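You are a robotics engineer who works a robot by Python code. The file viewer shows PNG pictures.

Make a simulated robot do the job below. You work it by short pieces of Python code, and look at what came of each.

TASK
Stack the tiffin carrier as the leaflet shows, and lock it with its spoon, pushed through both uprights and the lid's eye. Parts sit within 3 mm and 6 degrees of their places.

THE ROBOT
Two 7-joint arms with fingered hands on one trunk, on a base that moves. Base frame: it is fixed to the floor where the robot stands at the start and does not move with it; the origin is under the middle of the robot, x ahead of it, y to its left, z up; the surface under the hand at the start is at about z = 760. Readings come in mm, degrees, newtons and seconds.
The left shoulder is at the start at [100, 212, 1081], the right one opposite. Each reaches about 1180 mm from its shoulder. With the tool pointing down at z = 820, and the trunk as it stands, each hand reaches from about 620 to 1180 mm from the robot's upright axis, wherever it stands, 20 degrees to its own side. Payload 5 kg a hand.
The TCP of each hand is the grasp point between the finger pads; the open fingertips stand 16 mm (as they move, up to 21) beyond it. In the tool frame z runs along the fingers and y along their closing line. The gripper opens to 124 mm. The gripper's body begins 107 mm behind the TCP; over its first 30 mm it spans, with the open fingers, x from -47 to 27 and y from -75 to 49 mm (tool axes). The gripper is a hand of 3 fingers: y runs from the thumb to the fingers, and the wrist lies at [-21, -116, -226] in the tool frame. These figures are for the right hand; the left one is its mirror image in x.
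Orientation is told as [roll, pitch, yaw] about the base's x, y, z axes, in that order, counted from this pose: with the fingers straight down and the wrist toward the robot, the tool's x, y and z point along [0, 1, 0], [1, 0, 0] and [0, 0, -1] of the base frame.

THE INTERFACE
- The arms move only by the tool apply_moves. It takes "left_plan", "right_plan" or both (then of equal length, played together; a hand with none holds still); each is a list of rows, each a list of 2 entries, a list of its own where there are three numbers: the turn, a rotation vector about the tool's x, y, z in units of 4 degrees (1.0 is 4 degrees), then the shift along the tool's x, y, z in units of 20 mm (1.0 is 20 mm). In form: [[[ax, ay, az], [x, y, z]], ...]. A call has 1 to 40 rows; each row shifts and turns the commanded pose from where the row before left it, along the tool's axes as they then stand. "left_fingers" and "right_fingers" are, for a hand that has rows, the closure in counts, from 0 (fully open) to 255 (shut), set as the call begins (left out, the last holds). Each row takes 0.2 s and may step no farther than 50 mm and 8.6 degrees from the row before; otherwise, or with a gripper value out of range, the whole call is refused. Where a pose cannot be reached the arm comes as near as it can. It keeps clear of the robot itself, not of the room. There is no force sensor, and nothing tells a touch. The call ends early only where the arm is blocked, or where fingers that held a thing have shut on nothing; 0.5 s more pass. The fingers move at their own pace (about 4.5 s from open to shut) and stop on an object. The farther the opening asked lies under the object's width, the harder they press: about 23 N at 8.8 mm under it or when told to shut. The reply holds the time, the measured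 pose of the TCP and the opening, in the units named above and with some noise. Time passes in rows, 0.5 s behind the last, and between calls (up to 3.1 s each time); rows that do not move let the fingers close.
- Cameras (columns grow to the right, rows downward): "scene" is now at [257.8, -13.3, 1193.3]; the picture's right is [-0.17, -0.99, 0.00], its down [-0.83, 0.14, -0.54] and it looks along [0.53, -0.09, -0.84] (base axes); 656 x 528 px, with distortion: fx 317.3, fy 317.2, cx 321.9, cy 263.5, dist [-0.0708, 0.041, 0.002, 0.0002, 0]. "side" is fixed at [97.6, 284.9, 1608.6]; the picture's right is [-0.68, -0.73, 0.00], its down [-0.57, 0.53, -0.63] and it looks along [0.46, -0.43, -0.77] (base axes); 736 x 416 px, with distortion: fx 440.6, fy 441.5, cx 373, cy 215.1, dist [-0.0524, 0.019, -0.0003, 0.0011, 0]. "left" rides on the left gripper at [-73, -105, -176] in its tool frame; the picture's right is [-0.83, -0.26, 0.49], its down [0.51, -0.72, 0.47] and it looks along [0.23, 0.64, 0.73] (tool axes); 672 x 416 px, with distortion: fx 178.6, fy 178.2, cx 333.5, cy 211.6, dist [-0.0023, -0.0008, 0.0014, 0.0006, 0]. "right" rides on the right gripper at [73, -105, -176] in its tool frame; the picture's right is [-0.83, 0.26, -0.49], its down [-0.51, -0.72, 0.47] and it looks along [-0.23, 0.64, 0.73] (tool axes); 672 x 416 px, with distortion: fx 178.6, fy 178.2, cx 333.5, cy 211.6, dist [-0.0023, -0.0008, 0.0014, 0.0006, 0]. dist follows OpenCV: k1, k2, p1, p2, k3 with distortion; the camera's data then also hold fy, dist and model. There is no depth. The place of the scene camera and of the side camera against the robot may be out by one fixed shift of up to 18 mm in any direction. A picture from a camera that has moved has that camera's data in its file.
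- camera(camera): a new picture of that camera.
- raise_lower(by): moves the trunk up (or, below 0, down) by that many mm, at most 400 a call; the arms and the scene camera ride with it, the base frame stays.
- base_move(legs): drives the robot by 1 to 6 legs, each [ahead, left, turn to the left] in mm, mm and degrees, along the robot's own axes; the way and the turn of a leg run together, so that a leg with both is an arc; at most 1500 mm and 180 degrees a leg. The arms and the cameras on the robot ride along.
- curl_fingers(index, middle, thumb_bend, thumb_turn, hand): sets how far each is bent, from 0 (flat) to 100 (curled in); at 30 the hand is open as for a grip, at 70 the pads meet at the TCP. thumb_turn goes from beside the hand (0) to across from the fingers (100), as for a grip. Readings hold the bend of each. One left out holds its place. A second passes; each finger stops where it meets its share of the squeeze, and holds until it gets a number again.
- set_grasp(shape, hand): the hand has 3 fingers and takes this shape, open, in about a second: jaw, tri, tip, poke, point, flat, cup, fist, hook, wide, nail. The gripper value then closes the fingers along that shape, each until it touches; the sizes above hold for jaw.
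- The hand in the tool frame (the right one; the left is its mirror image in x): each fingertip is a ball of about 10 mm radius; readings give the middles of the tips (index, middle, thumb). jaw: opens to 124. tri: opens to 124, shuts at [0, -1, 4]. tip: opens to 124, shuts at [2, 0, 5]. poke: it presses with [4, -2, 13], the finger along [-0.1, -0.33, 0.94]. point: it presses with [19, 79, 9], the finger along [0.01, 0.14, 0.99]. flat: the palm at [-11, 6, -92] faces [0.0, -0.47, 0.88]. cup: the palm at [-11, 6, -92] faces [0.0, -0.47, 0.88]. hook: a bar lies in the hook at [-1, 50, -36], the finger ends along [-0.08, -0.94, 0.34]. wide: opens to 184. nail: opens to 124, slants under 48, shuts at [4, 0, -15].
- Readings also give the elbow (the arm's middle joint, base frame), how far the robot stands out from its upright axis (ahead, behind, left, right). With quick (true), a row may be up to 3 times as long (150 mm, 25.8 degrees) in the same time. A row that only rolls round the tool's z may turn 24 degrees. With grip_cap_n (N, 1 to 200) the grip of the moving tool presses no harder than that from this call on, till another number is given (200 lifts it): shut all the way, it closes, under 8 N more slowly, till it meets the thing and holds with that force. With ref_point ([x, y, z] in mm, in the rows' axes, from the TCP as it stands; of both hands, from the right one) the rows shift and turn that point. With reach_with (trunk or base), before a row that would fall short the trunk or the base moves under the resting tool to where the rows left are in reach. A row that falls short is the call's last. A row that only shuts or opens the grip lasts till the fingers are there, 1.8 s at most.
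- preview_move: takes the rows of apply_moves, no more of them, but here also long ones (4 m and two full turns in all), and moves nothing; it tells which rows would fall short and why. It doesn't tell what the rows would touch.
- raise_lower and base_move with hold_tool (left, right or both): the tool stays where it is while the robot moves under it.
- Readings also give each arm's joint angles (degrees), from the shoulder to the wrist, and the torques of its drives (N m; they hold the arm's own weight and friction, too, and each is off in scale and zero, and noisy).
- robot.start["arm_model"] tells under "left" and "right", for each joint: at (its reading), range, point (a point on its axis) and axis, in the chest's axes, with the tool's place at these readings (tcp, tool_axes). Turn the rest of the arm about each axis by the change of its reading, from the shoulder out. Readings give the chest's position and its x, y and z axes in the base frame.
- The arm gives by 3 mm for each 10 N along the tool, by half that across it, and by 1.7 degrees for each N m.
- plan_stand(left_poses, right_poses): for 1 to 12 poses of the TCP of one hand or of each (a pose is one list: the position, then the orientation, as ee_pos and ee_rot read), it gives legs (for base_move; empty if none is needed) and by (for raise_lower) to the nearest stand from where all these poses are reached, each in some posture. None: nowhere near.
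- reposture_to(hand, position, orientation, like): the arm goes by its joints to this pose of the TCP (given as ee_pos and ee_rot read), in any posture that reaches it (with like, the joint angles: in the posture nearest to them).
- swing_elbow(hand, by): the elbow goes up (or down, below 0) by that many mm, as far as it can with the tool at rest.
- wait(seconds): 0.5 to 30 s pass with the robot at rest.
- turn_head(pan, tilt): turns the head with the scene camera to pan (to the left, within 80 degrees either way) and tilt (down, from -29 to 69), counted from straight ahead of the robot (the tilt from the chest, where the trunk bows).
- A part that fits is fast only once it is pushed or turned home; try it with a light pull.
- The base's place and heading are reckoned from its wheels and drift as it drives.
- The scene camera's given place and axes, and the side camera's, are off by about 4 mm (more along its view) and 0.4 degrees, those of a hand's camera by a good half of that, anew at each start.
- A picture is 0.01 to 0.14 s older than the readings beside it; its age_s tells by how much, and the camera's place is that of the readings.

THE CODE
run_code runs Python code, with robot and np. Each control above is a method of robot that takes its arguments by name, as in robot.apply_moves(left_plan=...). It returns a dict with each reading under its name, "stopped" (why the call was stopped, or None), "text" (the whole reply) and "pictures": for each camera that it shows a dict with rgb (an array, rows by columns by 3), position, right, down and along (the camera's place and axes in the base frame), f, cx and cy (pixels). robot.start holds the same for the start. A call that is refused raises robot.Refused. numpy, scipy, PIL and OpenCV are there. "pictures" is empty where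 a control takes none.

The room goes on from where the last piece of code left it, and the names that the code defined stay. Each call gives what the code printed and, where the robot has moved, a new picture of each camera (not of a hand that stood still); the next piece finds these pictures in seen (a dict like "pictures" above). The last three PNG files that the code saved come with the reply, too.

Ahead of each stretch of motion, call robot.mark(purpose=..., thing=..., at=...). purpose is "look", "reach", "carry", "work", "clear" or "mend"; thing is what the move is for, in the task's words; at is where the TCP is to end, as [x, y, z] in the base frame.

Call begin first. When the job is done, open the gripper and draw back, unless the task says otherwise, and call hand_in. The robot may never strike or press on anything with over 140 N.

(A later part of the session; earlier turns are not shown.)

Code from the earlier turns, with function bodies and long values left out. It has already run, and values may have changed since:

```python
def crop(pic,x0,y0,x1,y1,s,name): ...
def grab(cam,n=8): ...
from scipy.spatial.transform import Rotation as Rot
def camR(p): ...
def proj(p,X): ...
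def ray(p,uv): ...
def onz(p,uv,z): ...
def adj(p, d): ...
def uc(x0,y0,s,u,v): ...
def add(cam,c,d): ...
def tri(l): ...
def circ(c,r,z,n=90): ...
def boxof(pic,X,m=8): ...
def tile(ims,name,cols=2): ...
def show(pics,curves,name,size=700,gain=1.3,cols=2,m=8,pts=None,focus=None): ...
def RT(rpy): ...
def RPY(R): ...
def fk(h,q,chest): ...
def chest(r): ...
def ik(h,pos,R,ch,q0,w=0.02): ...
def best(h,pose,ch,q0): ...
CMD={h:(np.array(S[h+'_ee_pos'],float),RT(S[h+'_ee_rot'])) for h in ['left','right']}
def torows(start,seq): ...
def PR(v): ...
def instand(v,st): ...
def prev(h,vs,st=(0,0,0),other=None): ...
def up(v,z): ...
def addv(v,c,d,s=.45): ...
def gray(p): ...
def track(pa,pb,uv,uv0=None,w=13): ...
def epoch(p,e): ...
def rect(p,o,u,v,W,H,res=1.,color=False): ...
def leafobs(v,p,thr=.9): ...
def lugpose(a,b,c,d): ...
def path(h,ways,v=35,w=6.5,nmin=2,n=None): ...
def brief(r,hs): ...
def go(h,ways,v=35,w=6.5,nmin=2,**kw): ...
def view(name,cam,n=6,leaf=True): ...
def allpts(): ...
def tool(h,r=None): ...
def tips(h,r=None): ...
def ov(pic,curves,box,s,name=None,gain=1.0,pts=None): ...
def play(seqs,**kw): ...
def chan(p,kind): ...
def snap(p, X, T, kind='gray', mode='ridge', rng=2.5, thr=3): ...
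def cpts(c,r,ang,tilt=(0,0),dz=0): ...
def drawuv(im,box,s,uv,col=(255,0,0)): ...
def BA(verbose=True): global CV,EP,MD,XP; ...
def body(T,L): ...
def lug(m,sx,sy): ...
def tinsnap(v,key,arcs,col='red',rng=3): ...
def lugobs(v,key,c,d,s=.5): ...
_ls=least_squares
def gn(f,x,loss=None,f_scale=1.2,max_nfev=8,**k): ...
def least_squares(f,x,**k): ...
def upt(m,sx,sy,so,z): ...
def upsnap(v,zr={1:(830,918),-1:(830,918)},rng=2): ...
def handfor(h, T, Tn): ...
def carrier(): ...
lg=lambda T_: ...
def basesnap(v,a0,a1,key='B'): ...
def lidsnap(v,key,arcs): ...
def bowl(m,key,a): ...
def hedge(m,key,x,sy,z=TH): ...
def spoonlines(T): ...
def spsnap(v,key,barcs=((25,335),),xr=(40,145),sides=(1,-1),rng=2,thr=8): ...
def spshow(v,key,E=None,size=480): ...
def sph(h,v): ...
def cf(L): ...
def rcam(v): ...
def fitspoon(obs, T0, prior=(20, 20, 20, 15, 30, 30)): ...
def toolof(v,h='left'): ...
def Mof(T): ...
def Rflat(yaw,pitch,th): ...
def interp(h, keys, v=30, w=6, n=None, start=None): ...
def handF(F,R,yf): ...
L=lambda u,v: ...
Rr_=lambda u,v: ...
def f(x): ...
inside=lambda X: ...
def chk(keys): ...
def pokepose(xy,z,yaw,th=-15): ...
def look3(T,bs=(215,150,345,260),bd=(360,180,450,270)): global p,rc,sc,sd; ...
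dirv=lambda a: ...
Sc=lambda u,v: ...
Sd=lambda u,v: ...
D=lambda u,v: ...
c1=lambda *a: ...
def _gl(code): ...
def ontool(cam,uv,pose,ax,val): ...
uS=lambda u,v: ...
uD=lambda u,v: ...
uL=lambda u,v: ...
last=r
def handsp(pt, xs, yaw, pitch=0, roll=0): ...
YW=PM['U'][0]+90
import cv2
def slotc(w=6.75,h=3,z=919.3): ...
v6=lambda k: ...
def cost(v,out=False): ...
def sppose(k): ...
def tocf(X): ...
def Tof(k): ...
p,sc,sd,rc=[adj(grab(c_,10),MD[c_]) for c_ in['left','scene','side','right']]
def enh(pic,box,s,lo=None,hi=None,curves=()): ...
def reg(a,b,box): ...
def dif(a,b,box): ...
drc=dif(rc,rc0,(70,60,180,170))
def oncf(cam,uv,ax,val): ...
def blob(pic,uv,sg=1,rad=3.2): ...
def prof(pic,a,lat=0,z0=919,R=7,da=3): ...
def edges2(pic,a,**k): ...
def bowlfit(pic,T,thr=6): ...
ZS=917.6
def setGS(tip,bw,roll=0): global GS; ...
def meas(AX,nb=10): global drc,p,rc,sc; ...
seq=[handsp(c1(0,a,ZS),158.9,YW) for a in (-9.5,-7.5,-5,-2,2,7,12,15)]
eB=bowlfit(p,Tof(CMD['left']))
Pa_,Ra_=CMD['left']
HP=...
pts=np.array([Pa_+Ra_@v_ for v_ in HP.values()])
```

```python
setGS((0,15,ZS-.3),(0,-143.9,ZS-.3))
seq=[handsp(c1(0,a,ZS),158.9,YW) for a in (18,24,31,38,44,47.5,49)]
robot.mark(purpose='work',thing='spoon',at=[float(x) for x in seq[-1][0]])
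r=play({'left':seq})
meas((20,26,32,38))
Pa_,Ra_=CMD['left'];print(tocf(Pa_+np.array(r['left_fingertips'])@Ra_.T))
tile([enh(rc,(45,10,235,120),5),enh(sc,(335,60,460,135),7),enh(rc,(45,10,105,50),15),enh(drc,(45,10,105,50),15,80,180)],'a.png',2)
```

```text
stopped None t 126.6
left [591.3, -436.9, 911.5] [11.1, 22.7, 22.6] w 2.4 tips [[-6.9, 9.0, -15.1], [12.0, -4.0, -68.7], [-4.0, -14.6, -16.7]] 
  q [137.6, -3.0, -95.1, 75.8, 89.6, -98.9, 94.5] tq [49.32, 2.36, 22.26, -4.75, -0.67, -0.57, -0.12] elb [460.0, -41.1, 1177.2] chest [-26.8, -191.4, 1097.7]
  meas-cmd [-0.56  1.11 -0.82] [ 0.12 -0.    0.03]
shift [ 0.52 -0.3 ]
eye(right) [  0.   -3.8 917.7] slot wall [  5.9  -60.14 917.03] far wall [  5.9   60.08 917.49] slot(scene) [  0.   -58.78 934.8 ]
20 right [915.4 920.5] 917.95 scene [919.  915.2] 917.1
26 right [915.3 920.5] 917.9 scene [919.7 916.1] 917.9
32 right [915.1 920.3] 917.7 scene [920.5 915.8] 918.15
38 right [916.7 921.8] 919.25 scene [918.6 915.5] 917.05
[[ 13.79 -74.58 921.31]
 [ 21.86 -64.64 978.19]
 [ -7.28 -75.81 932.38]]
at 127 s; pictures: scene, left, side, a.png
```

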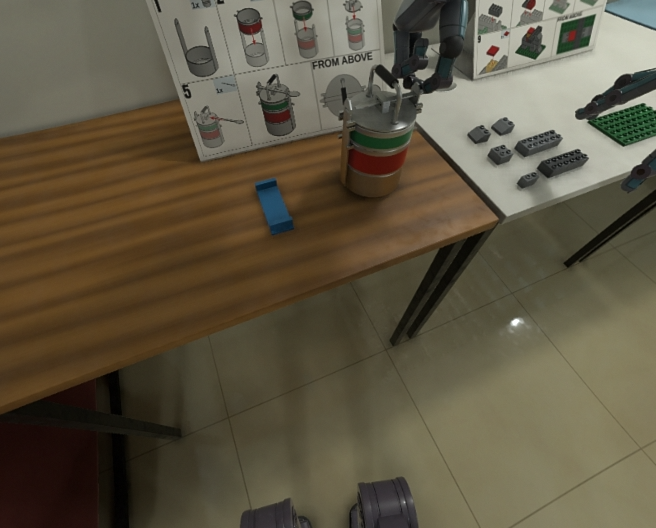

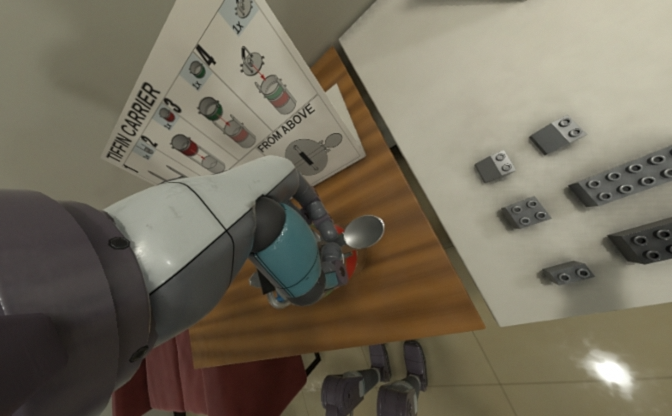

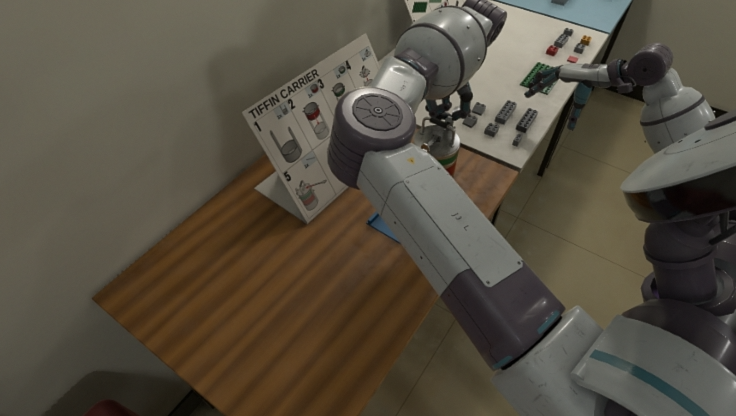

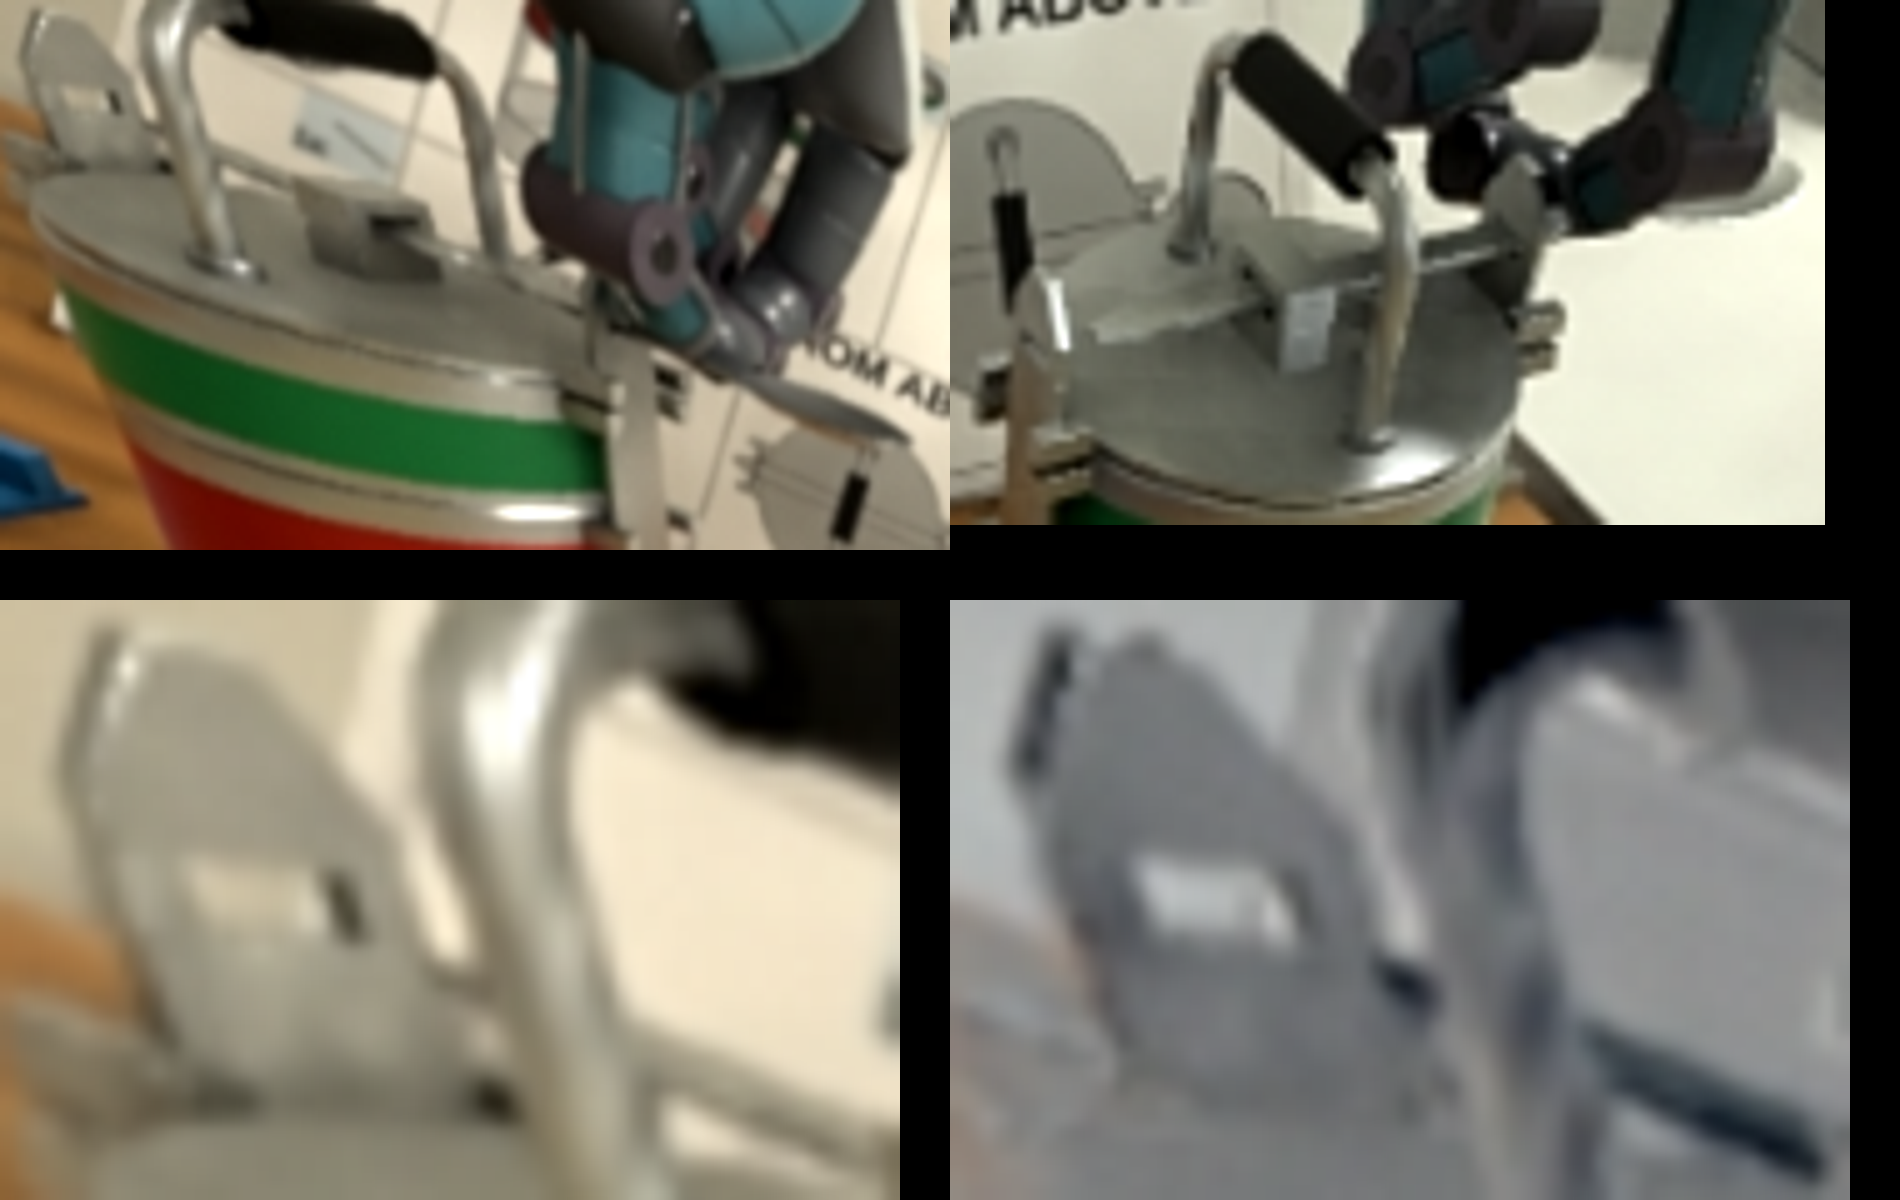

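```python
Pa_,Ra_=CMD['left'];Rp=Ra_.copy()
ELAT=c1(1,0,0)-c1(0,0,0);EAX=c1(0,1,0)-c1(0,0,0)
off=lambda l,a,z:(Pa_+l*ELAT+a*EAX+[0,0,z],Rp)
seq=[off(0,0,0),off(0,0,0),off(0,-1.5,.7),off(0,-3,2.5),off(.5,-4,7),off(1,-7,13),off(1,-16,18),off(-4,-34,19),off(-13,-55,19),off(-21,-69,17),off(-24,-76,13)]
robot.mark(purpose='reach',thing='spoon',at=[float(x) for x in seq[-1][0]])
r=play({'left':seq},left_fingers=206,grip_cap_n=200)
meas((20,26,32,-72,-78,-84))
Pa_,Ra_=CMD['left'];print(tocf(Pa_+np.array(r['left_fingertips'])@Ra_.T))
def Tcf(tip,bw):
    t_,b_=c1(*tip),c1(*bw);d=(t_-b_)/np.linalg.norm(t_-b_);M_=Rot.from_euler('ZY',[np.arctan2(d[1],d[0]),-np.arcsin(d[2])]).as_matrix();o=t_-158.9*d
    return np.r_[o,_ls(lambda a:(Mof(np.r_[o,a])-M_).ravel(),[0,0,YW]).x]
T30=Tcf((0,49,ZS+2.2),(0,-109.9,ZS-2.4))
tile([enh(rc,(45,10,255,120),5,curves=spoonlines(T30)),enh(sc,(335,50,470,135),6,curves=spoonlines(T30)),enh(rc,(185,65,255,110),14),enh(p,(280,200,380,300),8,curves=spoonlines(T30))],'a.png',2)
```

```text
stopped None t 130.2
left [585.2, -517.9, 924.5] [11.2, 22.7, 22.6] w 24.0 tips [[-5.5, 22.1, -15.0], [13.2, -3.7, -56.5], [-1.8, -23.8, -16.4]] 
  q [138.0, -13.2, -94.2, 63.6, 90.1, -100.2, 92.5] tq [48.39, 6.27, 19.34, -6.2, -0.86, -0.25, 0.06] elb [438.0, -125.8, 1175.5] chest [-26.5, -191.6, 1097.8]
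  meas-cmd [ 0.57 -0.52 -0.82] [ 0.22 -0.    0.03]
shift [0.23 0.11]
eye(right) [  0.    -6.21 918.6 ] slot wall [  5.9  -55.47 915.08] far wall [  5.9   59.65 917.8 ] slot(scene) [  0.   -45.02 926.15]
20 right [913.8 919. ] 916.4 scene [917.  913.7] 915.35
26 right [913.2 919. ] 916.1 scene [916.1 912.9] 914.5
32 right [913.4 919. ] 916.2 scene [916.4 913.7] 915.05
-72 right [914.4 919.6] 917.0 scene [913.8 922.4] 918.1
-78 right [914.6 919.7] 917.15 scene [913.5 922.7] 918.1
-84 right [914.7 919.7] 917.2 scene [913.8 922.8] 918.3
[[   1.5  -147.04  929.41]
 [  -6.95 -137.95  980.24]
 [ -39.98 -151.13  949.05]]
at 130 s; pictures: scene, left, side
```

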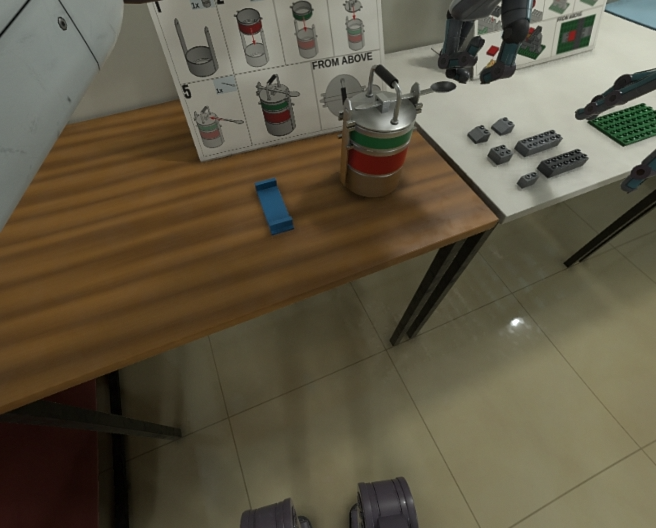

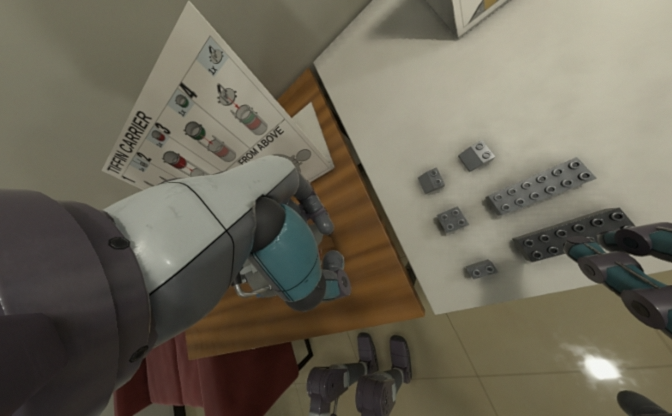

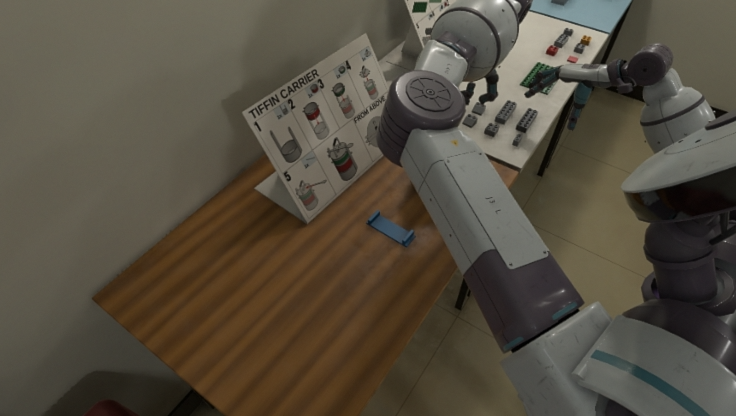

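```python
T30=Tcf((0,49,ZS-1.6),(0,-109.9,ZS-.2))
tile([enh(rc,(45,10,125,60),11),enh(sc,(405,55,485,105),11,curves=spoonlines(T30)),enh(rc,(175,60,255,110),11,curves=spoonlines(T30)),enh(sc,(335,80,415,130),11)],'a.png',2)
for a in (18,22,26,30,33,-70,-74,-78,-82): print(a,np.round(edges2(drc,a,z0=ZS-1,R=5,da=2),1),np.round(edges2(rc,a,z0=ZS-1,R=5,da=2),1))
```

```text
18 [914.  919.4] [913.7 919.6]
22 [913.6 918.9] [913.6 918.9]
26 [912.9 919.1] [913.4 919.1]
30 [913.6 919. ] [913.8 918.8]
33 [913.3 919. ] [913.5 918.7]
-70 [914.3 919.4] [914.8 911.6]
-74 [914.4 919.8] [914.6 919.8]
-78 [914.6 919.8] [914.6 919.8]
-82 [914.6 919.6] [914.6 919.6]
at 130 s; pictures: a.png
```

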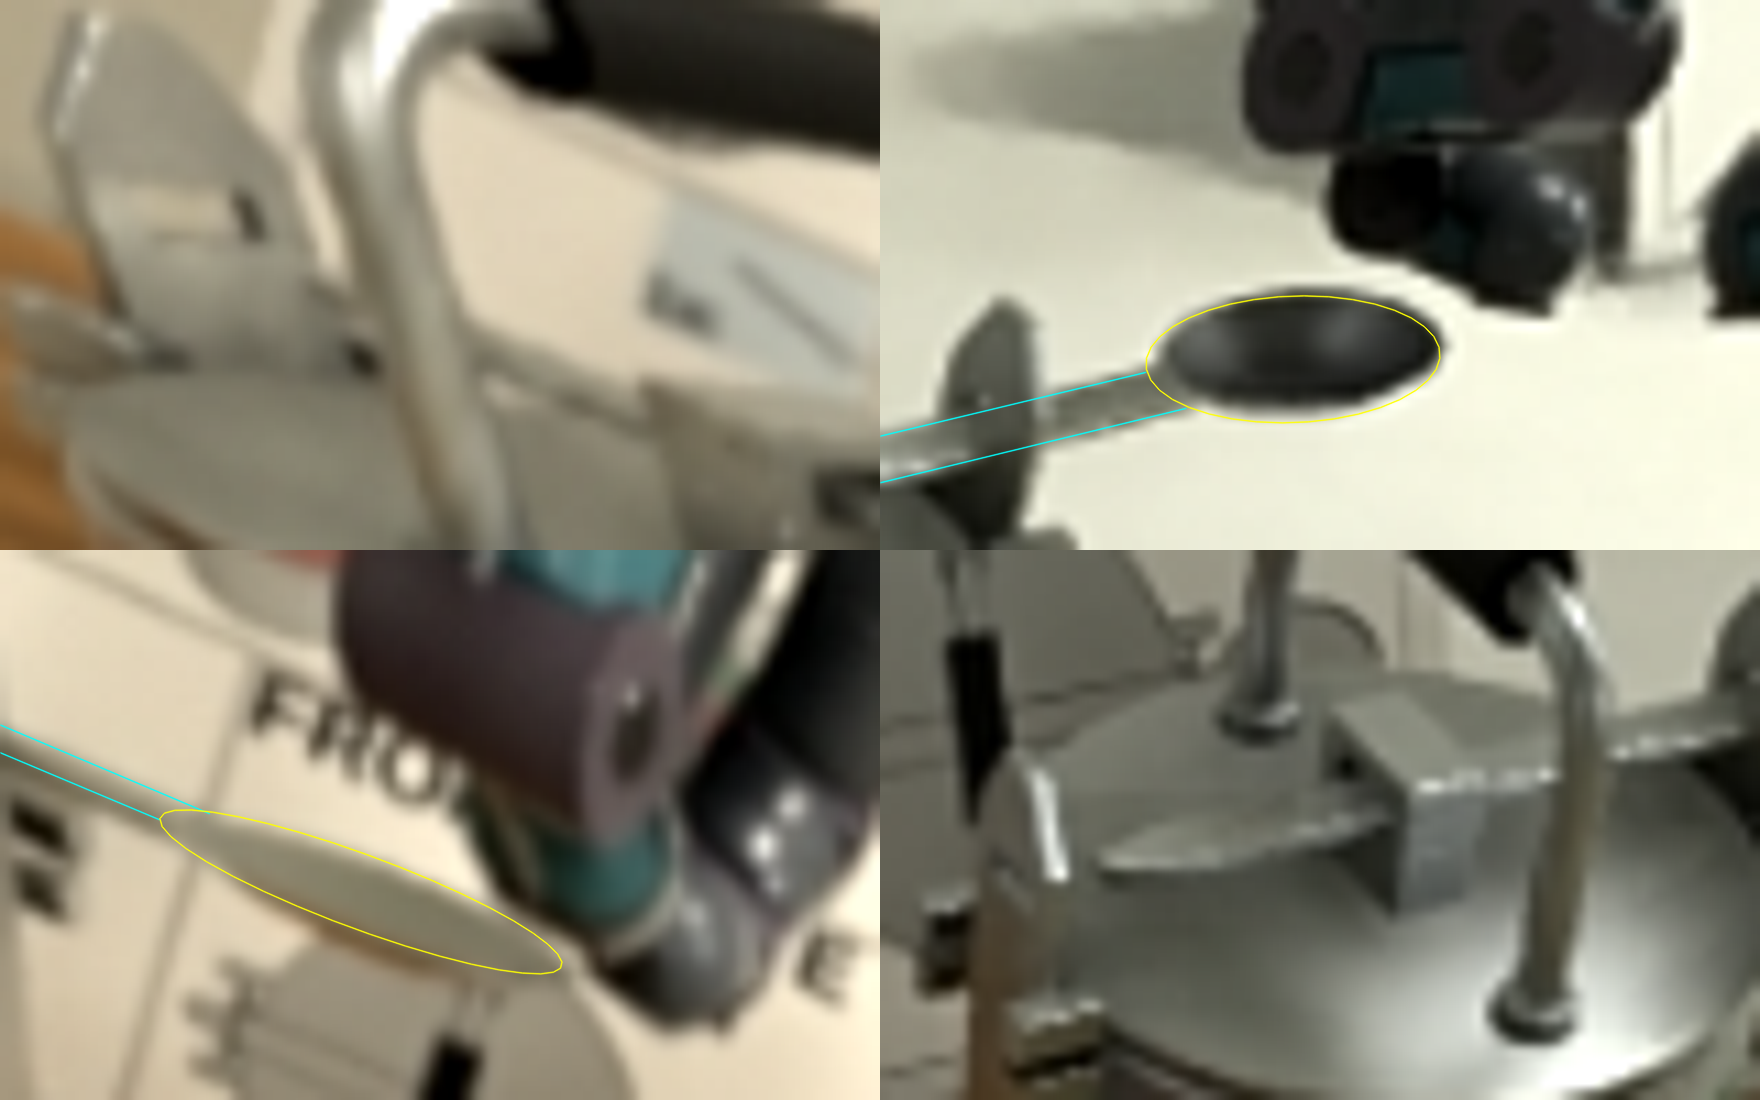

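```python
IB=np.array(last['left_fingertips'][0])
def circ(cam,X,rad):
    d=X-cam['position'];d/=np.linalg.norm(d);a=np.cross(d,[0,0,1]);a/=np.linalg.norm(a);b=np.cross(d,a);t=np.radians(np.arange(0,361,15));return X+rad*(np.outer(np.cos(t),a)+np.outer(np.sin(t),b))
Xb=CMD['left'][0]+CMD['left'][1]@IB
tile([enh(rc,(210,75,255,110),18,curves=[circ(rc,Xb,9.5)]+spoonlines(T30)[1:]),enh(sc,(435,60,480,95),18,curves=[circ(sc,Xb,9.5)]+spoonlines(T30)[1:])],'a.png',2)
```

```text
at 130 s; pictures: a.png
```

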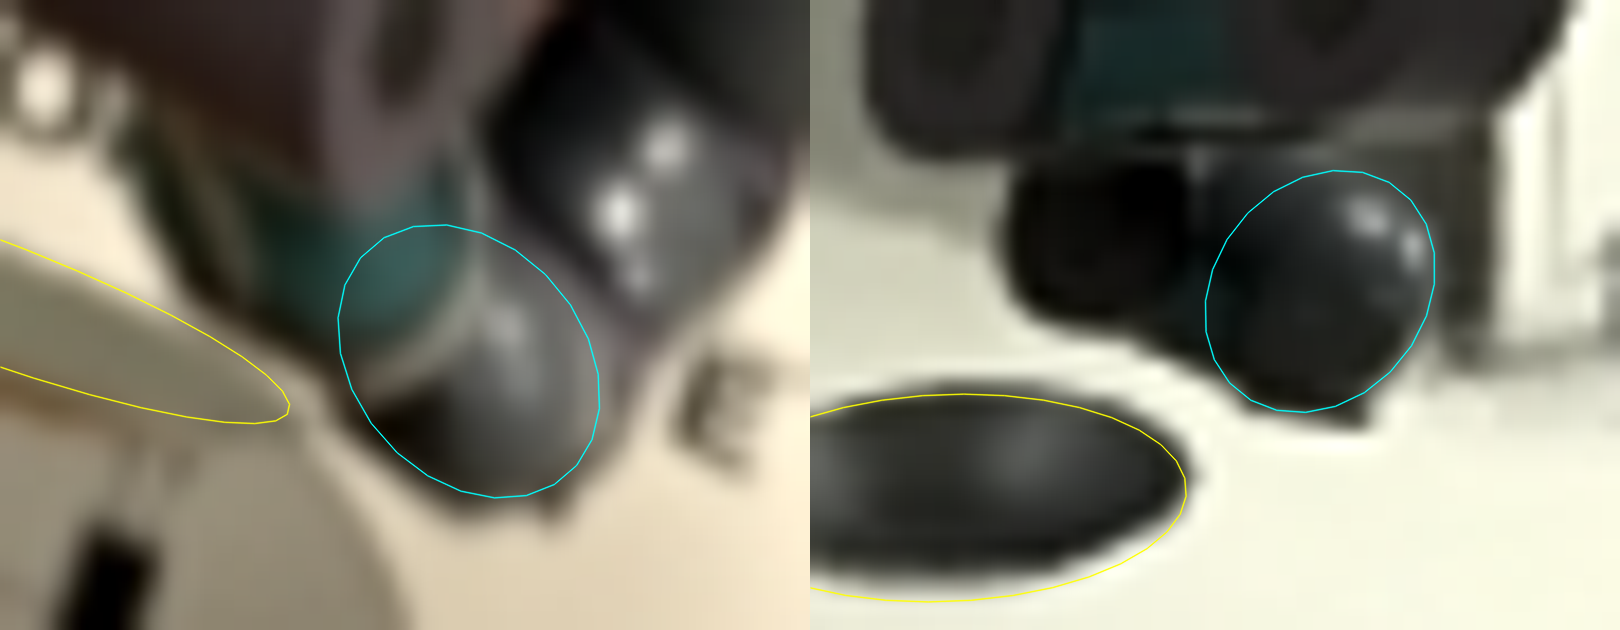

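```python
ball=lambda l,a,z:(c1(l,a,z)-Rp@IB,Rp)
seq=[ball(*b) for b in [(1,-146.5,926),(.3,-145,923),(0,-143.3,922.2),(0,-141,921.9),(0,-138.5,921.5),(0,-136.5,921.2)]]
robot.mark(purpose='work',thing='spoon',at=[float(x) for x in seq[-1][0]])
rcP,scP=rc,sc
r=play({'left':seq})
meas((22,26,32,-72,-76))
T31=Tcf((0,55,ZS-.3),(0,-103.9,ZS-1))
tile([enh(rc,(45,10,125,60),11),enh(sc,(405,55,485,105),11,curves=spoonlines(T31)),enh(rc,(175,60,255,110),11,curves=spoonlines(T31)),enh(sc,(335,80,415,130),11)],'a.png',2)
```

```text
stopped None t 131.7
left [580.0, -506.7, 916.8] [11.0, 22.6, 22.5] w 24.1 tips [[-4.9, 21.7, -13.9], [13.2, -3.7, -56.5], [-1.8, -23.8, -16.4]] 
  q [137.4, -11.5, -94.2, 66.7, 89.6, -99.9, 93.9] tq [47.79, 4.72, 19.45, -5.35, -0.64, -0.7, 0.04] elb [438.5, -112.3, 1174.4] chest [-26.7, -191.4, 1097.8]
  meas-cmd [-0.91  0.7  -0.31] [ 0.02 -0.1  -0.07]
shift [ 0.62 -0.59]
eye(right) [  0.     1.01 917.42] slot wall [  5.9  -53.76 914.36] far wall [  5.9   59.52 918.41] slot(scene) [  0.   -70.56 923.42]
22 right [919.1 915.8] 917.45 scene [921.4 919.1] 920.25
26 right [919.2 915. ] 917.1 scene [922.2 919.2] 920.7
32 right [919.7 913.4] 916.55 scene [922.7 920.3] 921.5
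-72 right [912.  918.8] 915.4 scene [912.8 920.8] 916.8
-76 right [912.9 918.4] 915.65 scene [912.6 920.3] 916.45
at 132 s; pictures: scene, left, side, a.png
```

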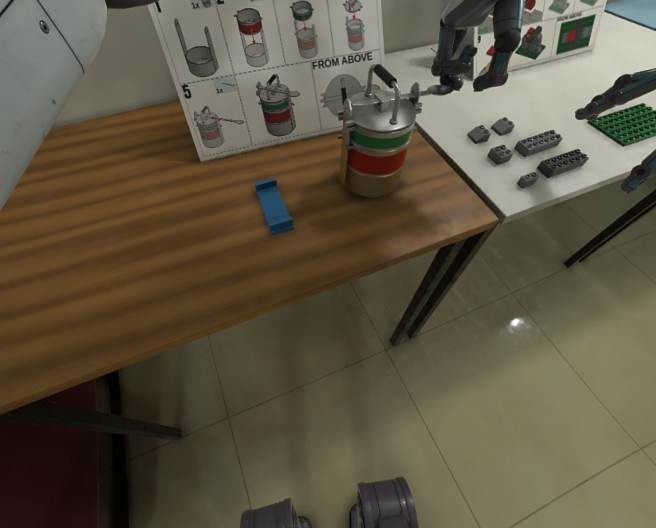

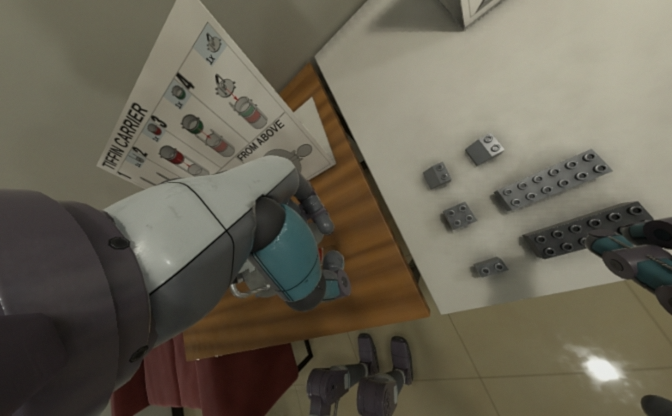

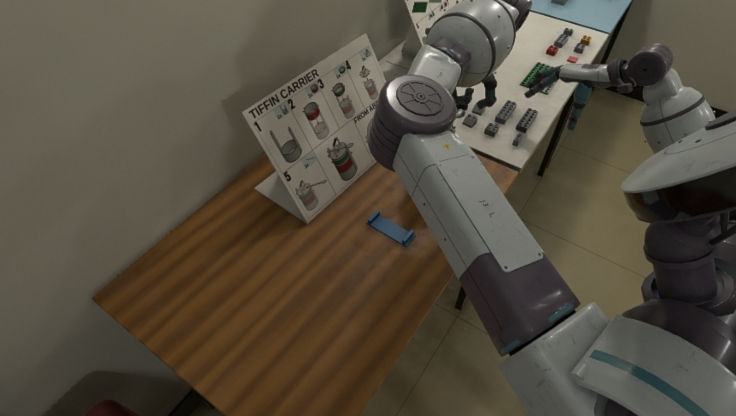

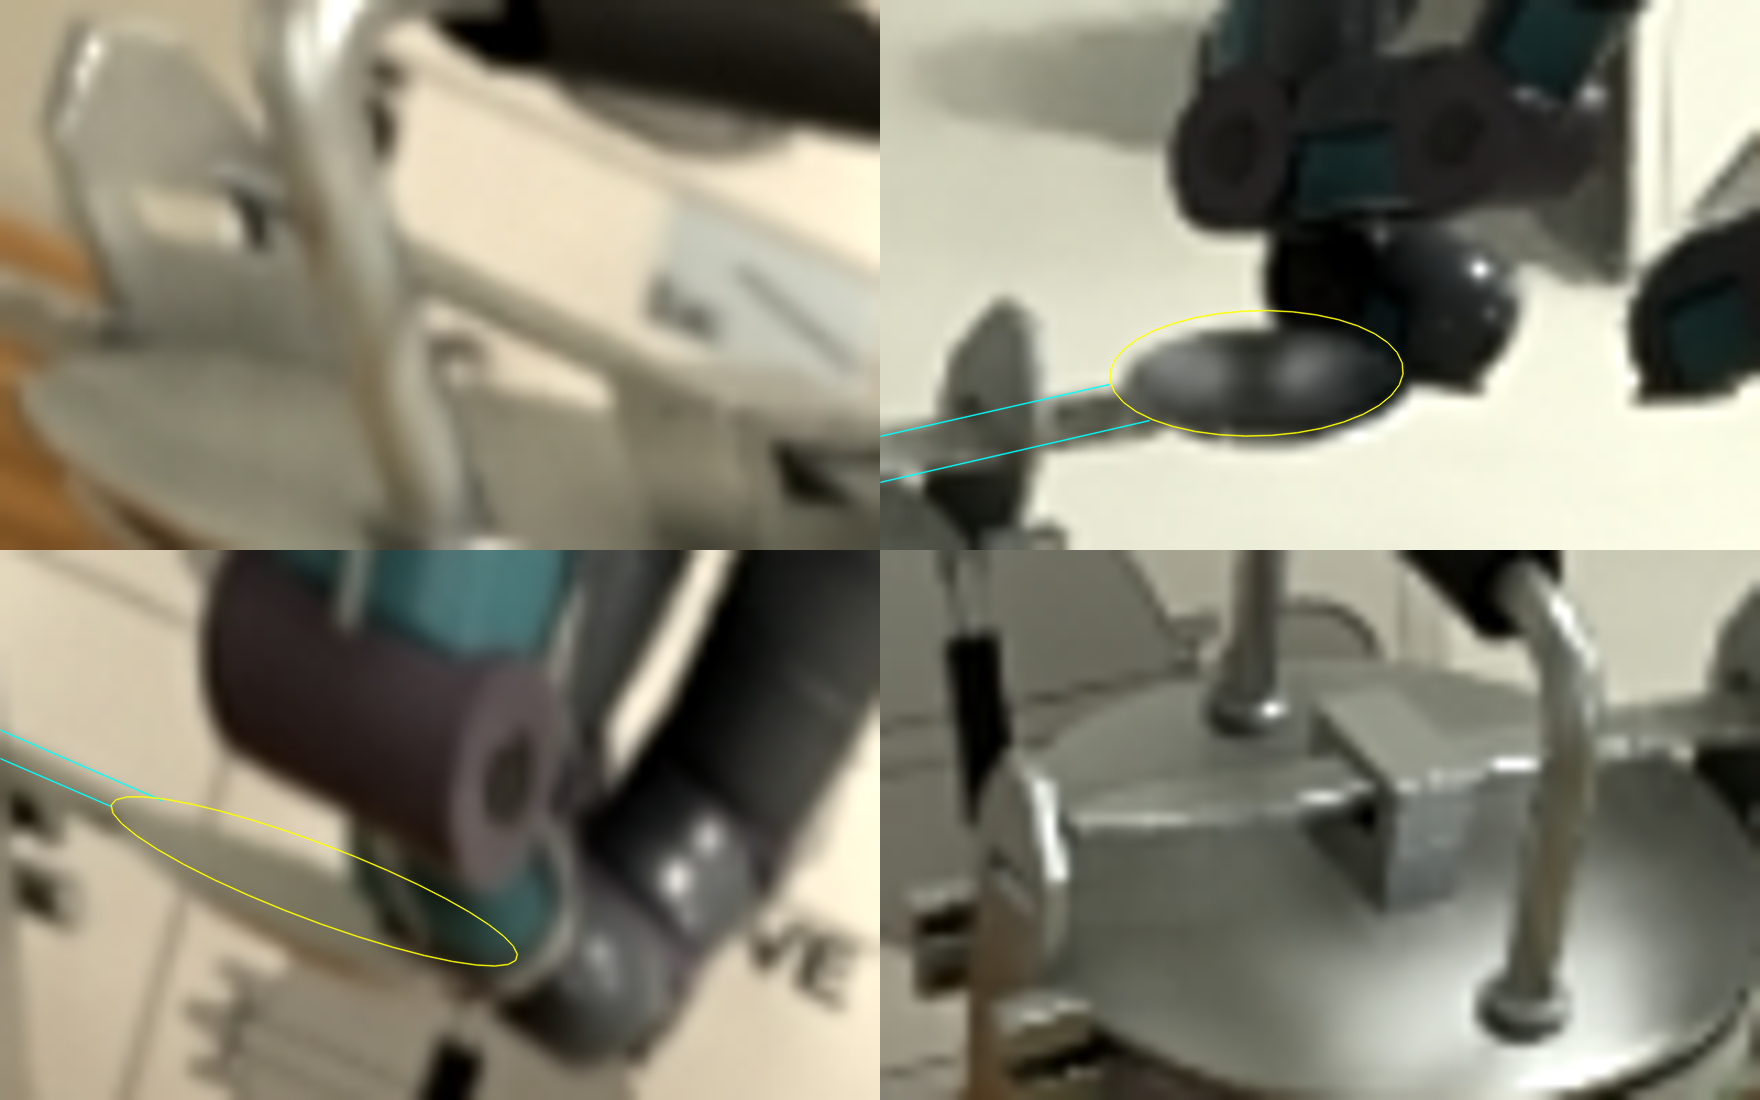

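```python
tile([enh(rcP,(40,0,200,110),5),enh(rc,(40,0,200,110),5),enh(scP,(330,55,440,165),7),enh(sc,(330,55,440,165),7)],'a.png',2)
for a in (18,22,26,30,33,-70,-74): print(a,np.round(edges2(rc,a,z0=921 if a>0 else 916,R=5,da=2),1))
for nm,bx in [('base',(110,140,185,175)),('red',(85,100,175,135)),('near upright',(158,58,180,74)),('far upright',(48,10,64,27)),('handle',(75,2,140,30)),('eye',(100,42,135,68))]: print(nm,reg(rcP,rc,bx))
for nm,bx in [('base',(338,170,405,200)),('red',(345,145,412,175)),('near upright',(408,80,423,91)),('far upright',(341,96,352,115)),('handle',(368,62,405,92)),('eye',(372,92,393,116))]: print(nm,reg(scP,sc,bx))
```

```text
18 [919.1 924. ]
22 [919.1 924.3]
26 [919.2 924.5]
30 [919.4 924.8]
33 [919.7 924.9]
-70 [911.  918.8]
-74 [912.8 918.6]
base [-0.1   0.29]
red [-0.04  0.31]
near upright [-0.22  0.43]
Traceback (most recent call last):
  File "code105", line 3, in <module>
    for nm,bx in [('base',(110,140,185,175)),('red',(85,100,175,135)),('near upright',(158,58,180,74)),('far upright',(48,10,64,27)),('handle',(75,2,140,30)),('eye',(100,42,135,68))]: print(nm,reg(rcP,rc,bx))
                                                                                                                                                                                                 ~~~^^^^^^^^^^^
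  File "code92", line 7, in reg
    cv2.findTransformECC(a['rgb'].mean(2)[y0:y1,x0:x1].astype(np.float32),b['rgb'].mean(2)[y0:y1,x0:x1].astype(np.float32),w_,cv2.MOTION_TRANSLATION);return w_[:,2].astype(float)
    ~~~~~~~~~~~~~~~~~~~~^^^^^^^^^^^^^^^^^^^^^^^^^^^^^^^^^^^^^^^^^^^^^^^^^^^^^^^^^^^^^^^^^^^^^^^^^^^^^^^^^^^^^^^^^^^^^^^^^^^^^^^^^^^^^^^^^^^^^^^^^^^^^
cv2.error: OpenCV(4.12.0) /io/opencv/modules/video/src/ecc.cpp:589: error: (-7:Iterations do not converge) The algorithm stopped before its convergence. The correlation is going to be minimized. Images may be uncorrelated or non-overlapped in function 'findTransformECC'
at 132 s; pictures: a.png
```

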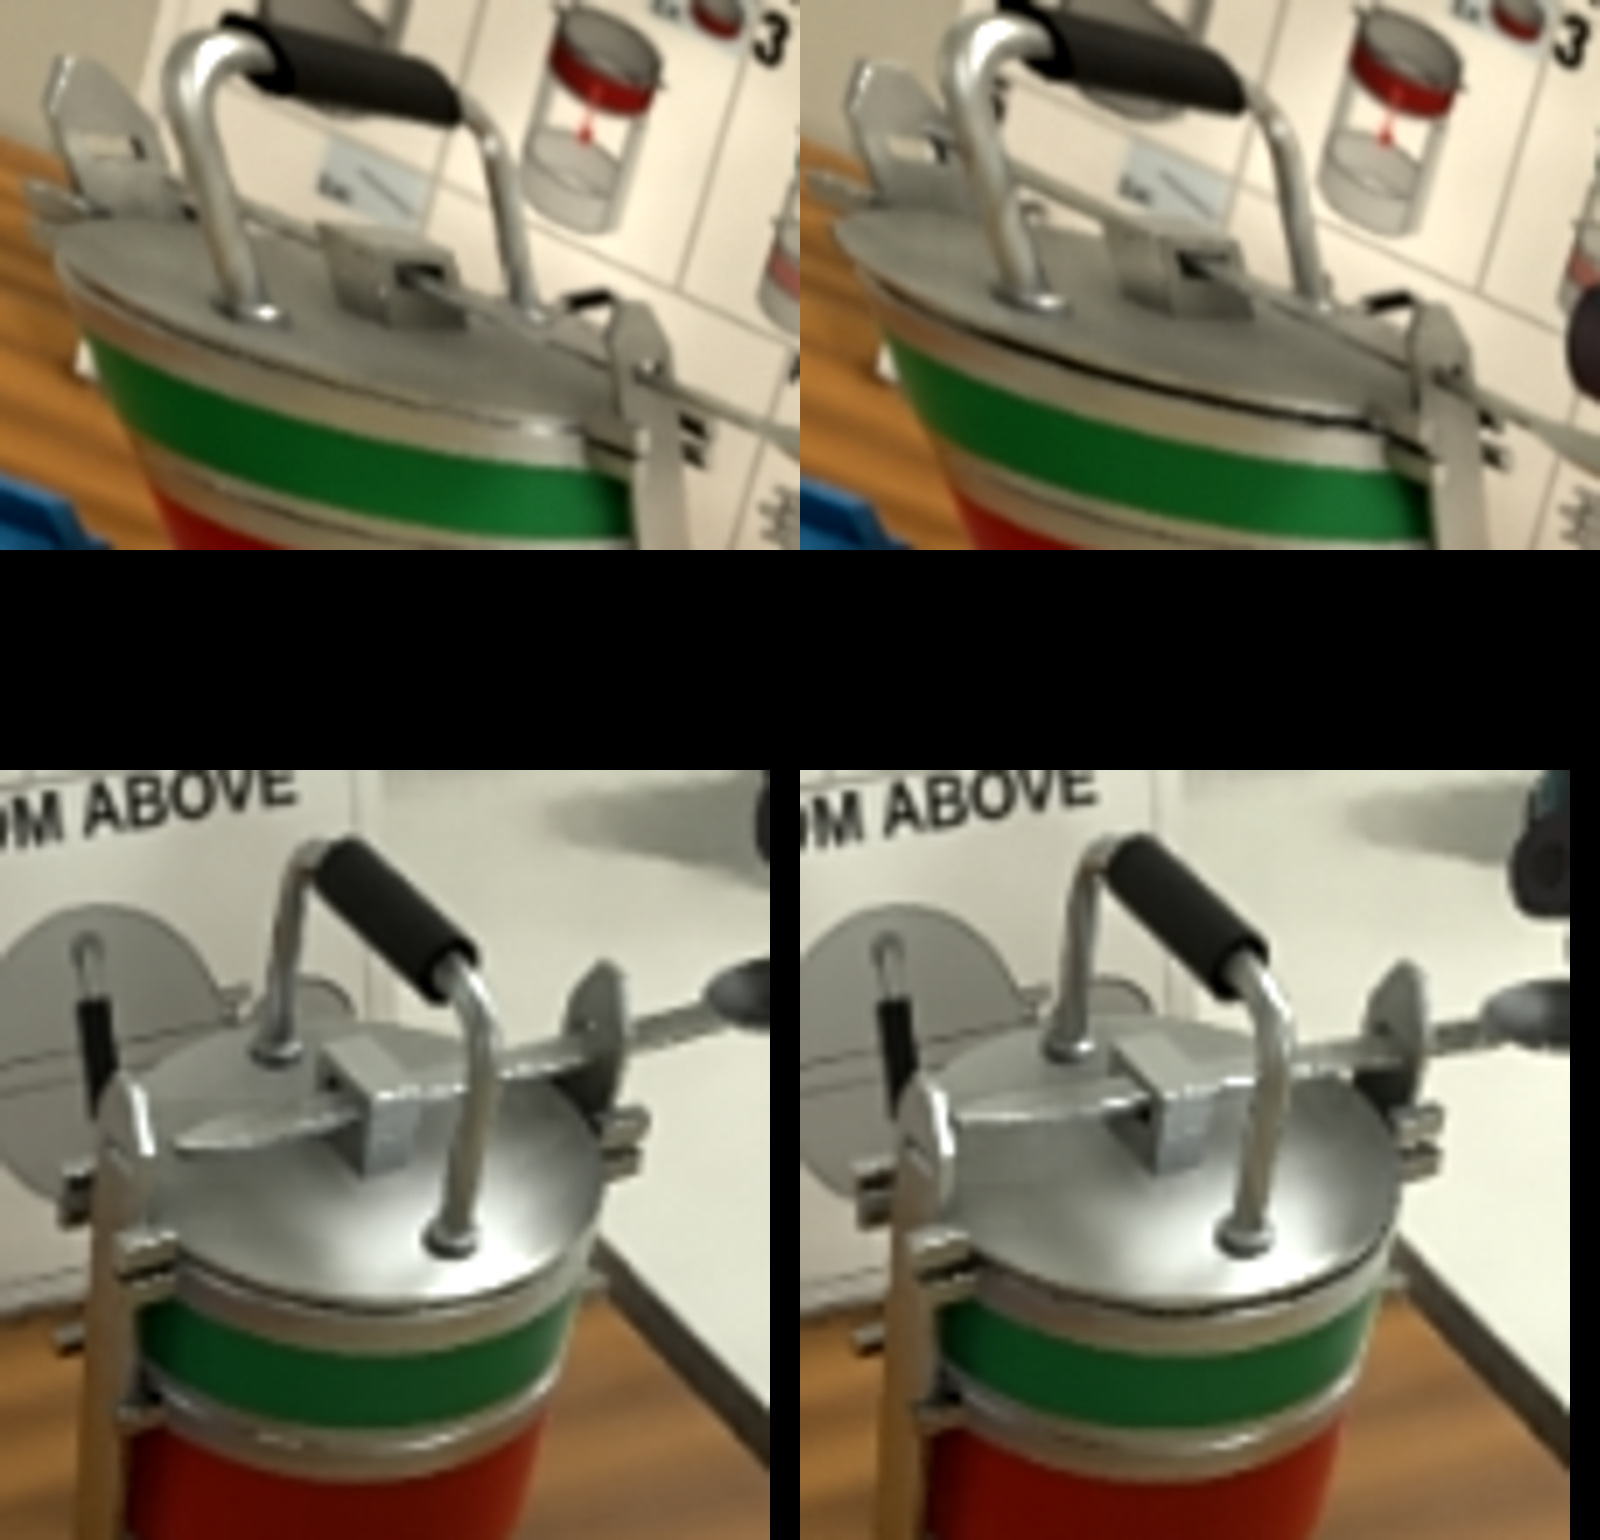

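```python
seq=[ball(*b) for b in [(0,-137.3,921.8),(0,-138.2,921.8),(0,-139,921.2)]]
robot.mark(purpose='mend',thing='spoon',at=[float(x) for x in seq[-1][0]])
rcQ,scQ=rc,sc
r=play({'left':seq})
meas((22,26,32,-72,-76))
Pa_,Ra_=CMD['left'];print(tocf(Pa_+np.array(r['left_fingertips'])@Ra_.T));Xb=Pa_+Ra_@r['left_fingertips'][0]
T31=Tcf((0,55,ZS-1.6),(0,-103.9,ZS-.2))
tile([enh(rc,(45,10,125,60),11),enh(sc,(405,55,485,105),11,curves=spoonlines(T31)+[circ(sc,Xb,9.5)]),enh(rc,(175,60,255,110),11,curves=spoonlines(T31)+[circ(rc,Xb,9.5)]),enh(sc,(335,80,415,130),11)],'a.png',2)
def regs(a,b,L):
    for nm,bx in L:
        try: print(nm,reg(a,b,bx),end=' | ')
        except Exception: print(nm,'-',end=' | ')
    print()
BR=[('base',(110,140,185,175)),('red',(85,100,175,135)),('near upright',(158,58,180,74)),('handle',(75,2,140,30)),('leg',(74,20,100,66)),('eye',(100,42,135,68))]
BS=[('base',(338,170,405,200)),('red',(345,145,412,175)),('near upright',(408,80,423,91)),('handle',(368,62,405,92)),('leg',(386,92,404,124)),('eye',(372,92,393,116))]
regs(rcP,rc,BR);regs(scP,sc,BS)
```

```text
stopped None t 132.7
left [581.8, -508.3, 915.4] [11.1, 22.7, 22.6] w 24.9 tips [[-3.8, 23.3, -14.5], [13.2, -3.7, -56.5], [-1.8, -23.8, -16.4]] 
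  q [137.3, -11.9, -94.2, 66.1, 89.6, -99.9, 93.7] tq [49.0, 4.75, 21.84, -4.78, -0.88, -0.3, 0.06] elb [439.2, -114.5, 1172.0] chest [-26.6, -191.5, 1097.8]
  meas-cmd [ 0.35  1.54 -1.71] [ 0.12 -0.    0.03]
shift [ 0.66 -0.18]
eye(right) [  0.    -3.37 918.18] slot wall [  5.9  -55.82 915.6 ] far wall [  5.9   59.57 917.17] slot(scene) [ -0.   -52.33 914.74]
22 right [913.3 919. ] 916.15 scene [916.8 914.2] 915.5
26 right [912.8 918.6] 915.7 scene [918.4 913.9] 916.15
32 right [913.2 918.7] 915.95 scene [917.3 913.8] 915.55
-72 right [914.2 919.4] 916.8 scene [913.1 921.8] 917.45
-76 right [914.2 919.3] 916.75 scene [913.2 921.6] 917.4
[[   0.71 -137.08  920.58]
 [  -8.45 -129.91  972.03]
 [ -41.48 -143.08  940.83]]
base [-0.06  0.21] | red [-0.03  0.25] | near upright [-0.01  0.38] | handle [-2.8 -0.9] | leg [-3.09 -0.62] | eye [-1.88 -0.12] | 
base [-0.04  0.05] | red [-0.01 -0.  ] | near upright [0.08 0.47] | handle [-1.35  0.47] | leg [-1.34  0.9 ] | eye [-1.34  0.33] |
at 133 s; pictures: scene, side, a.png
```

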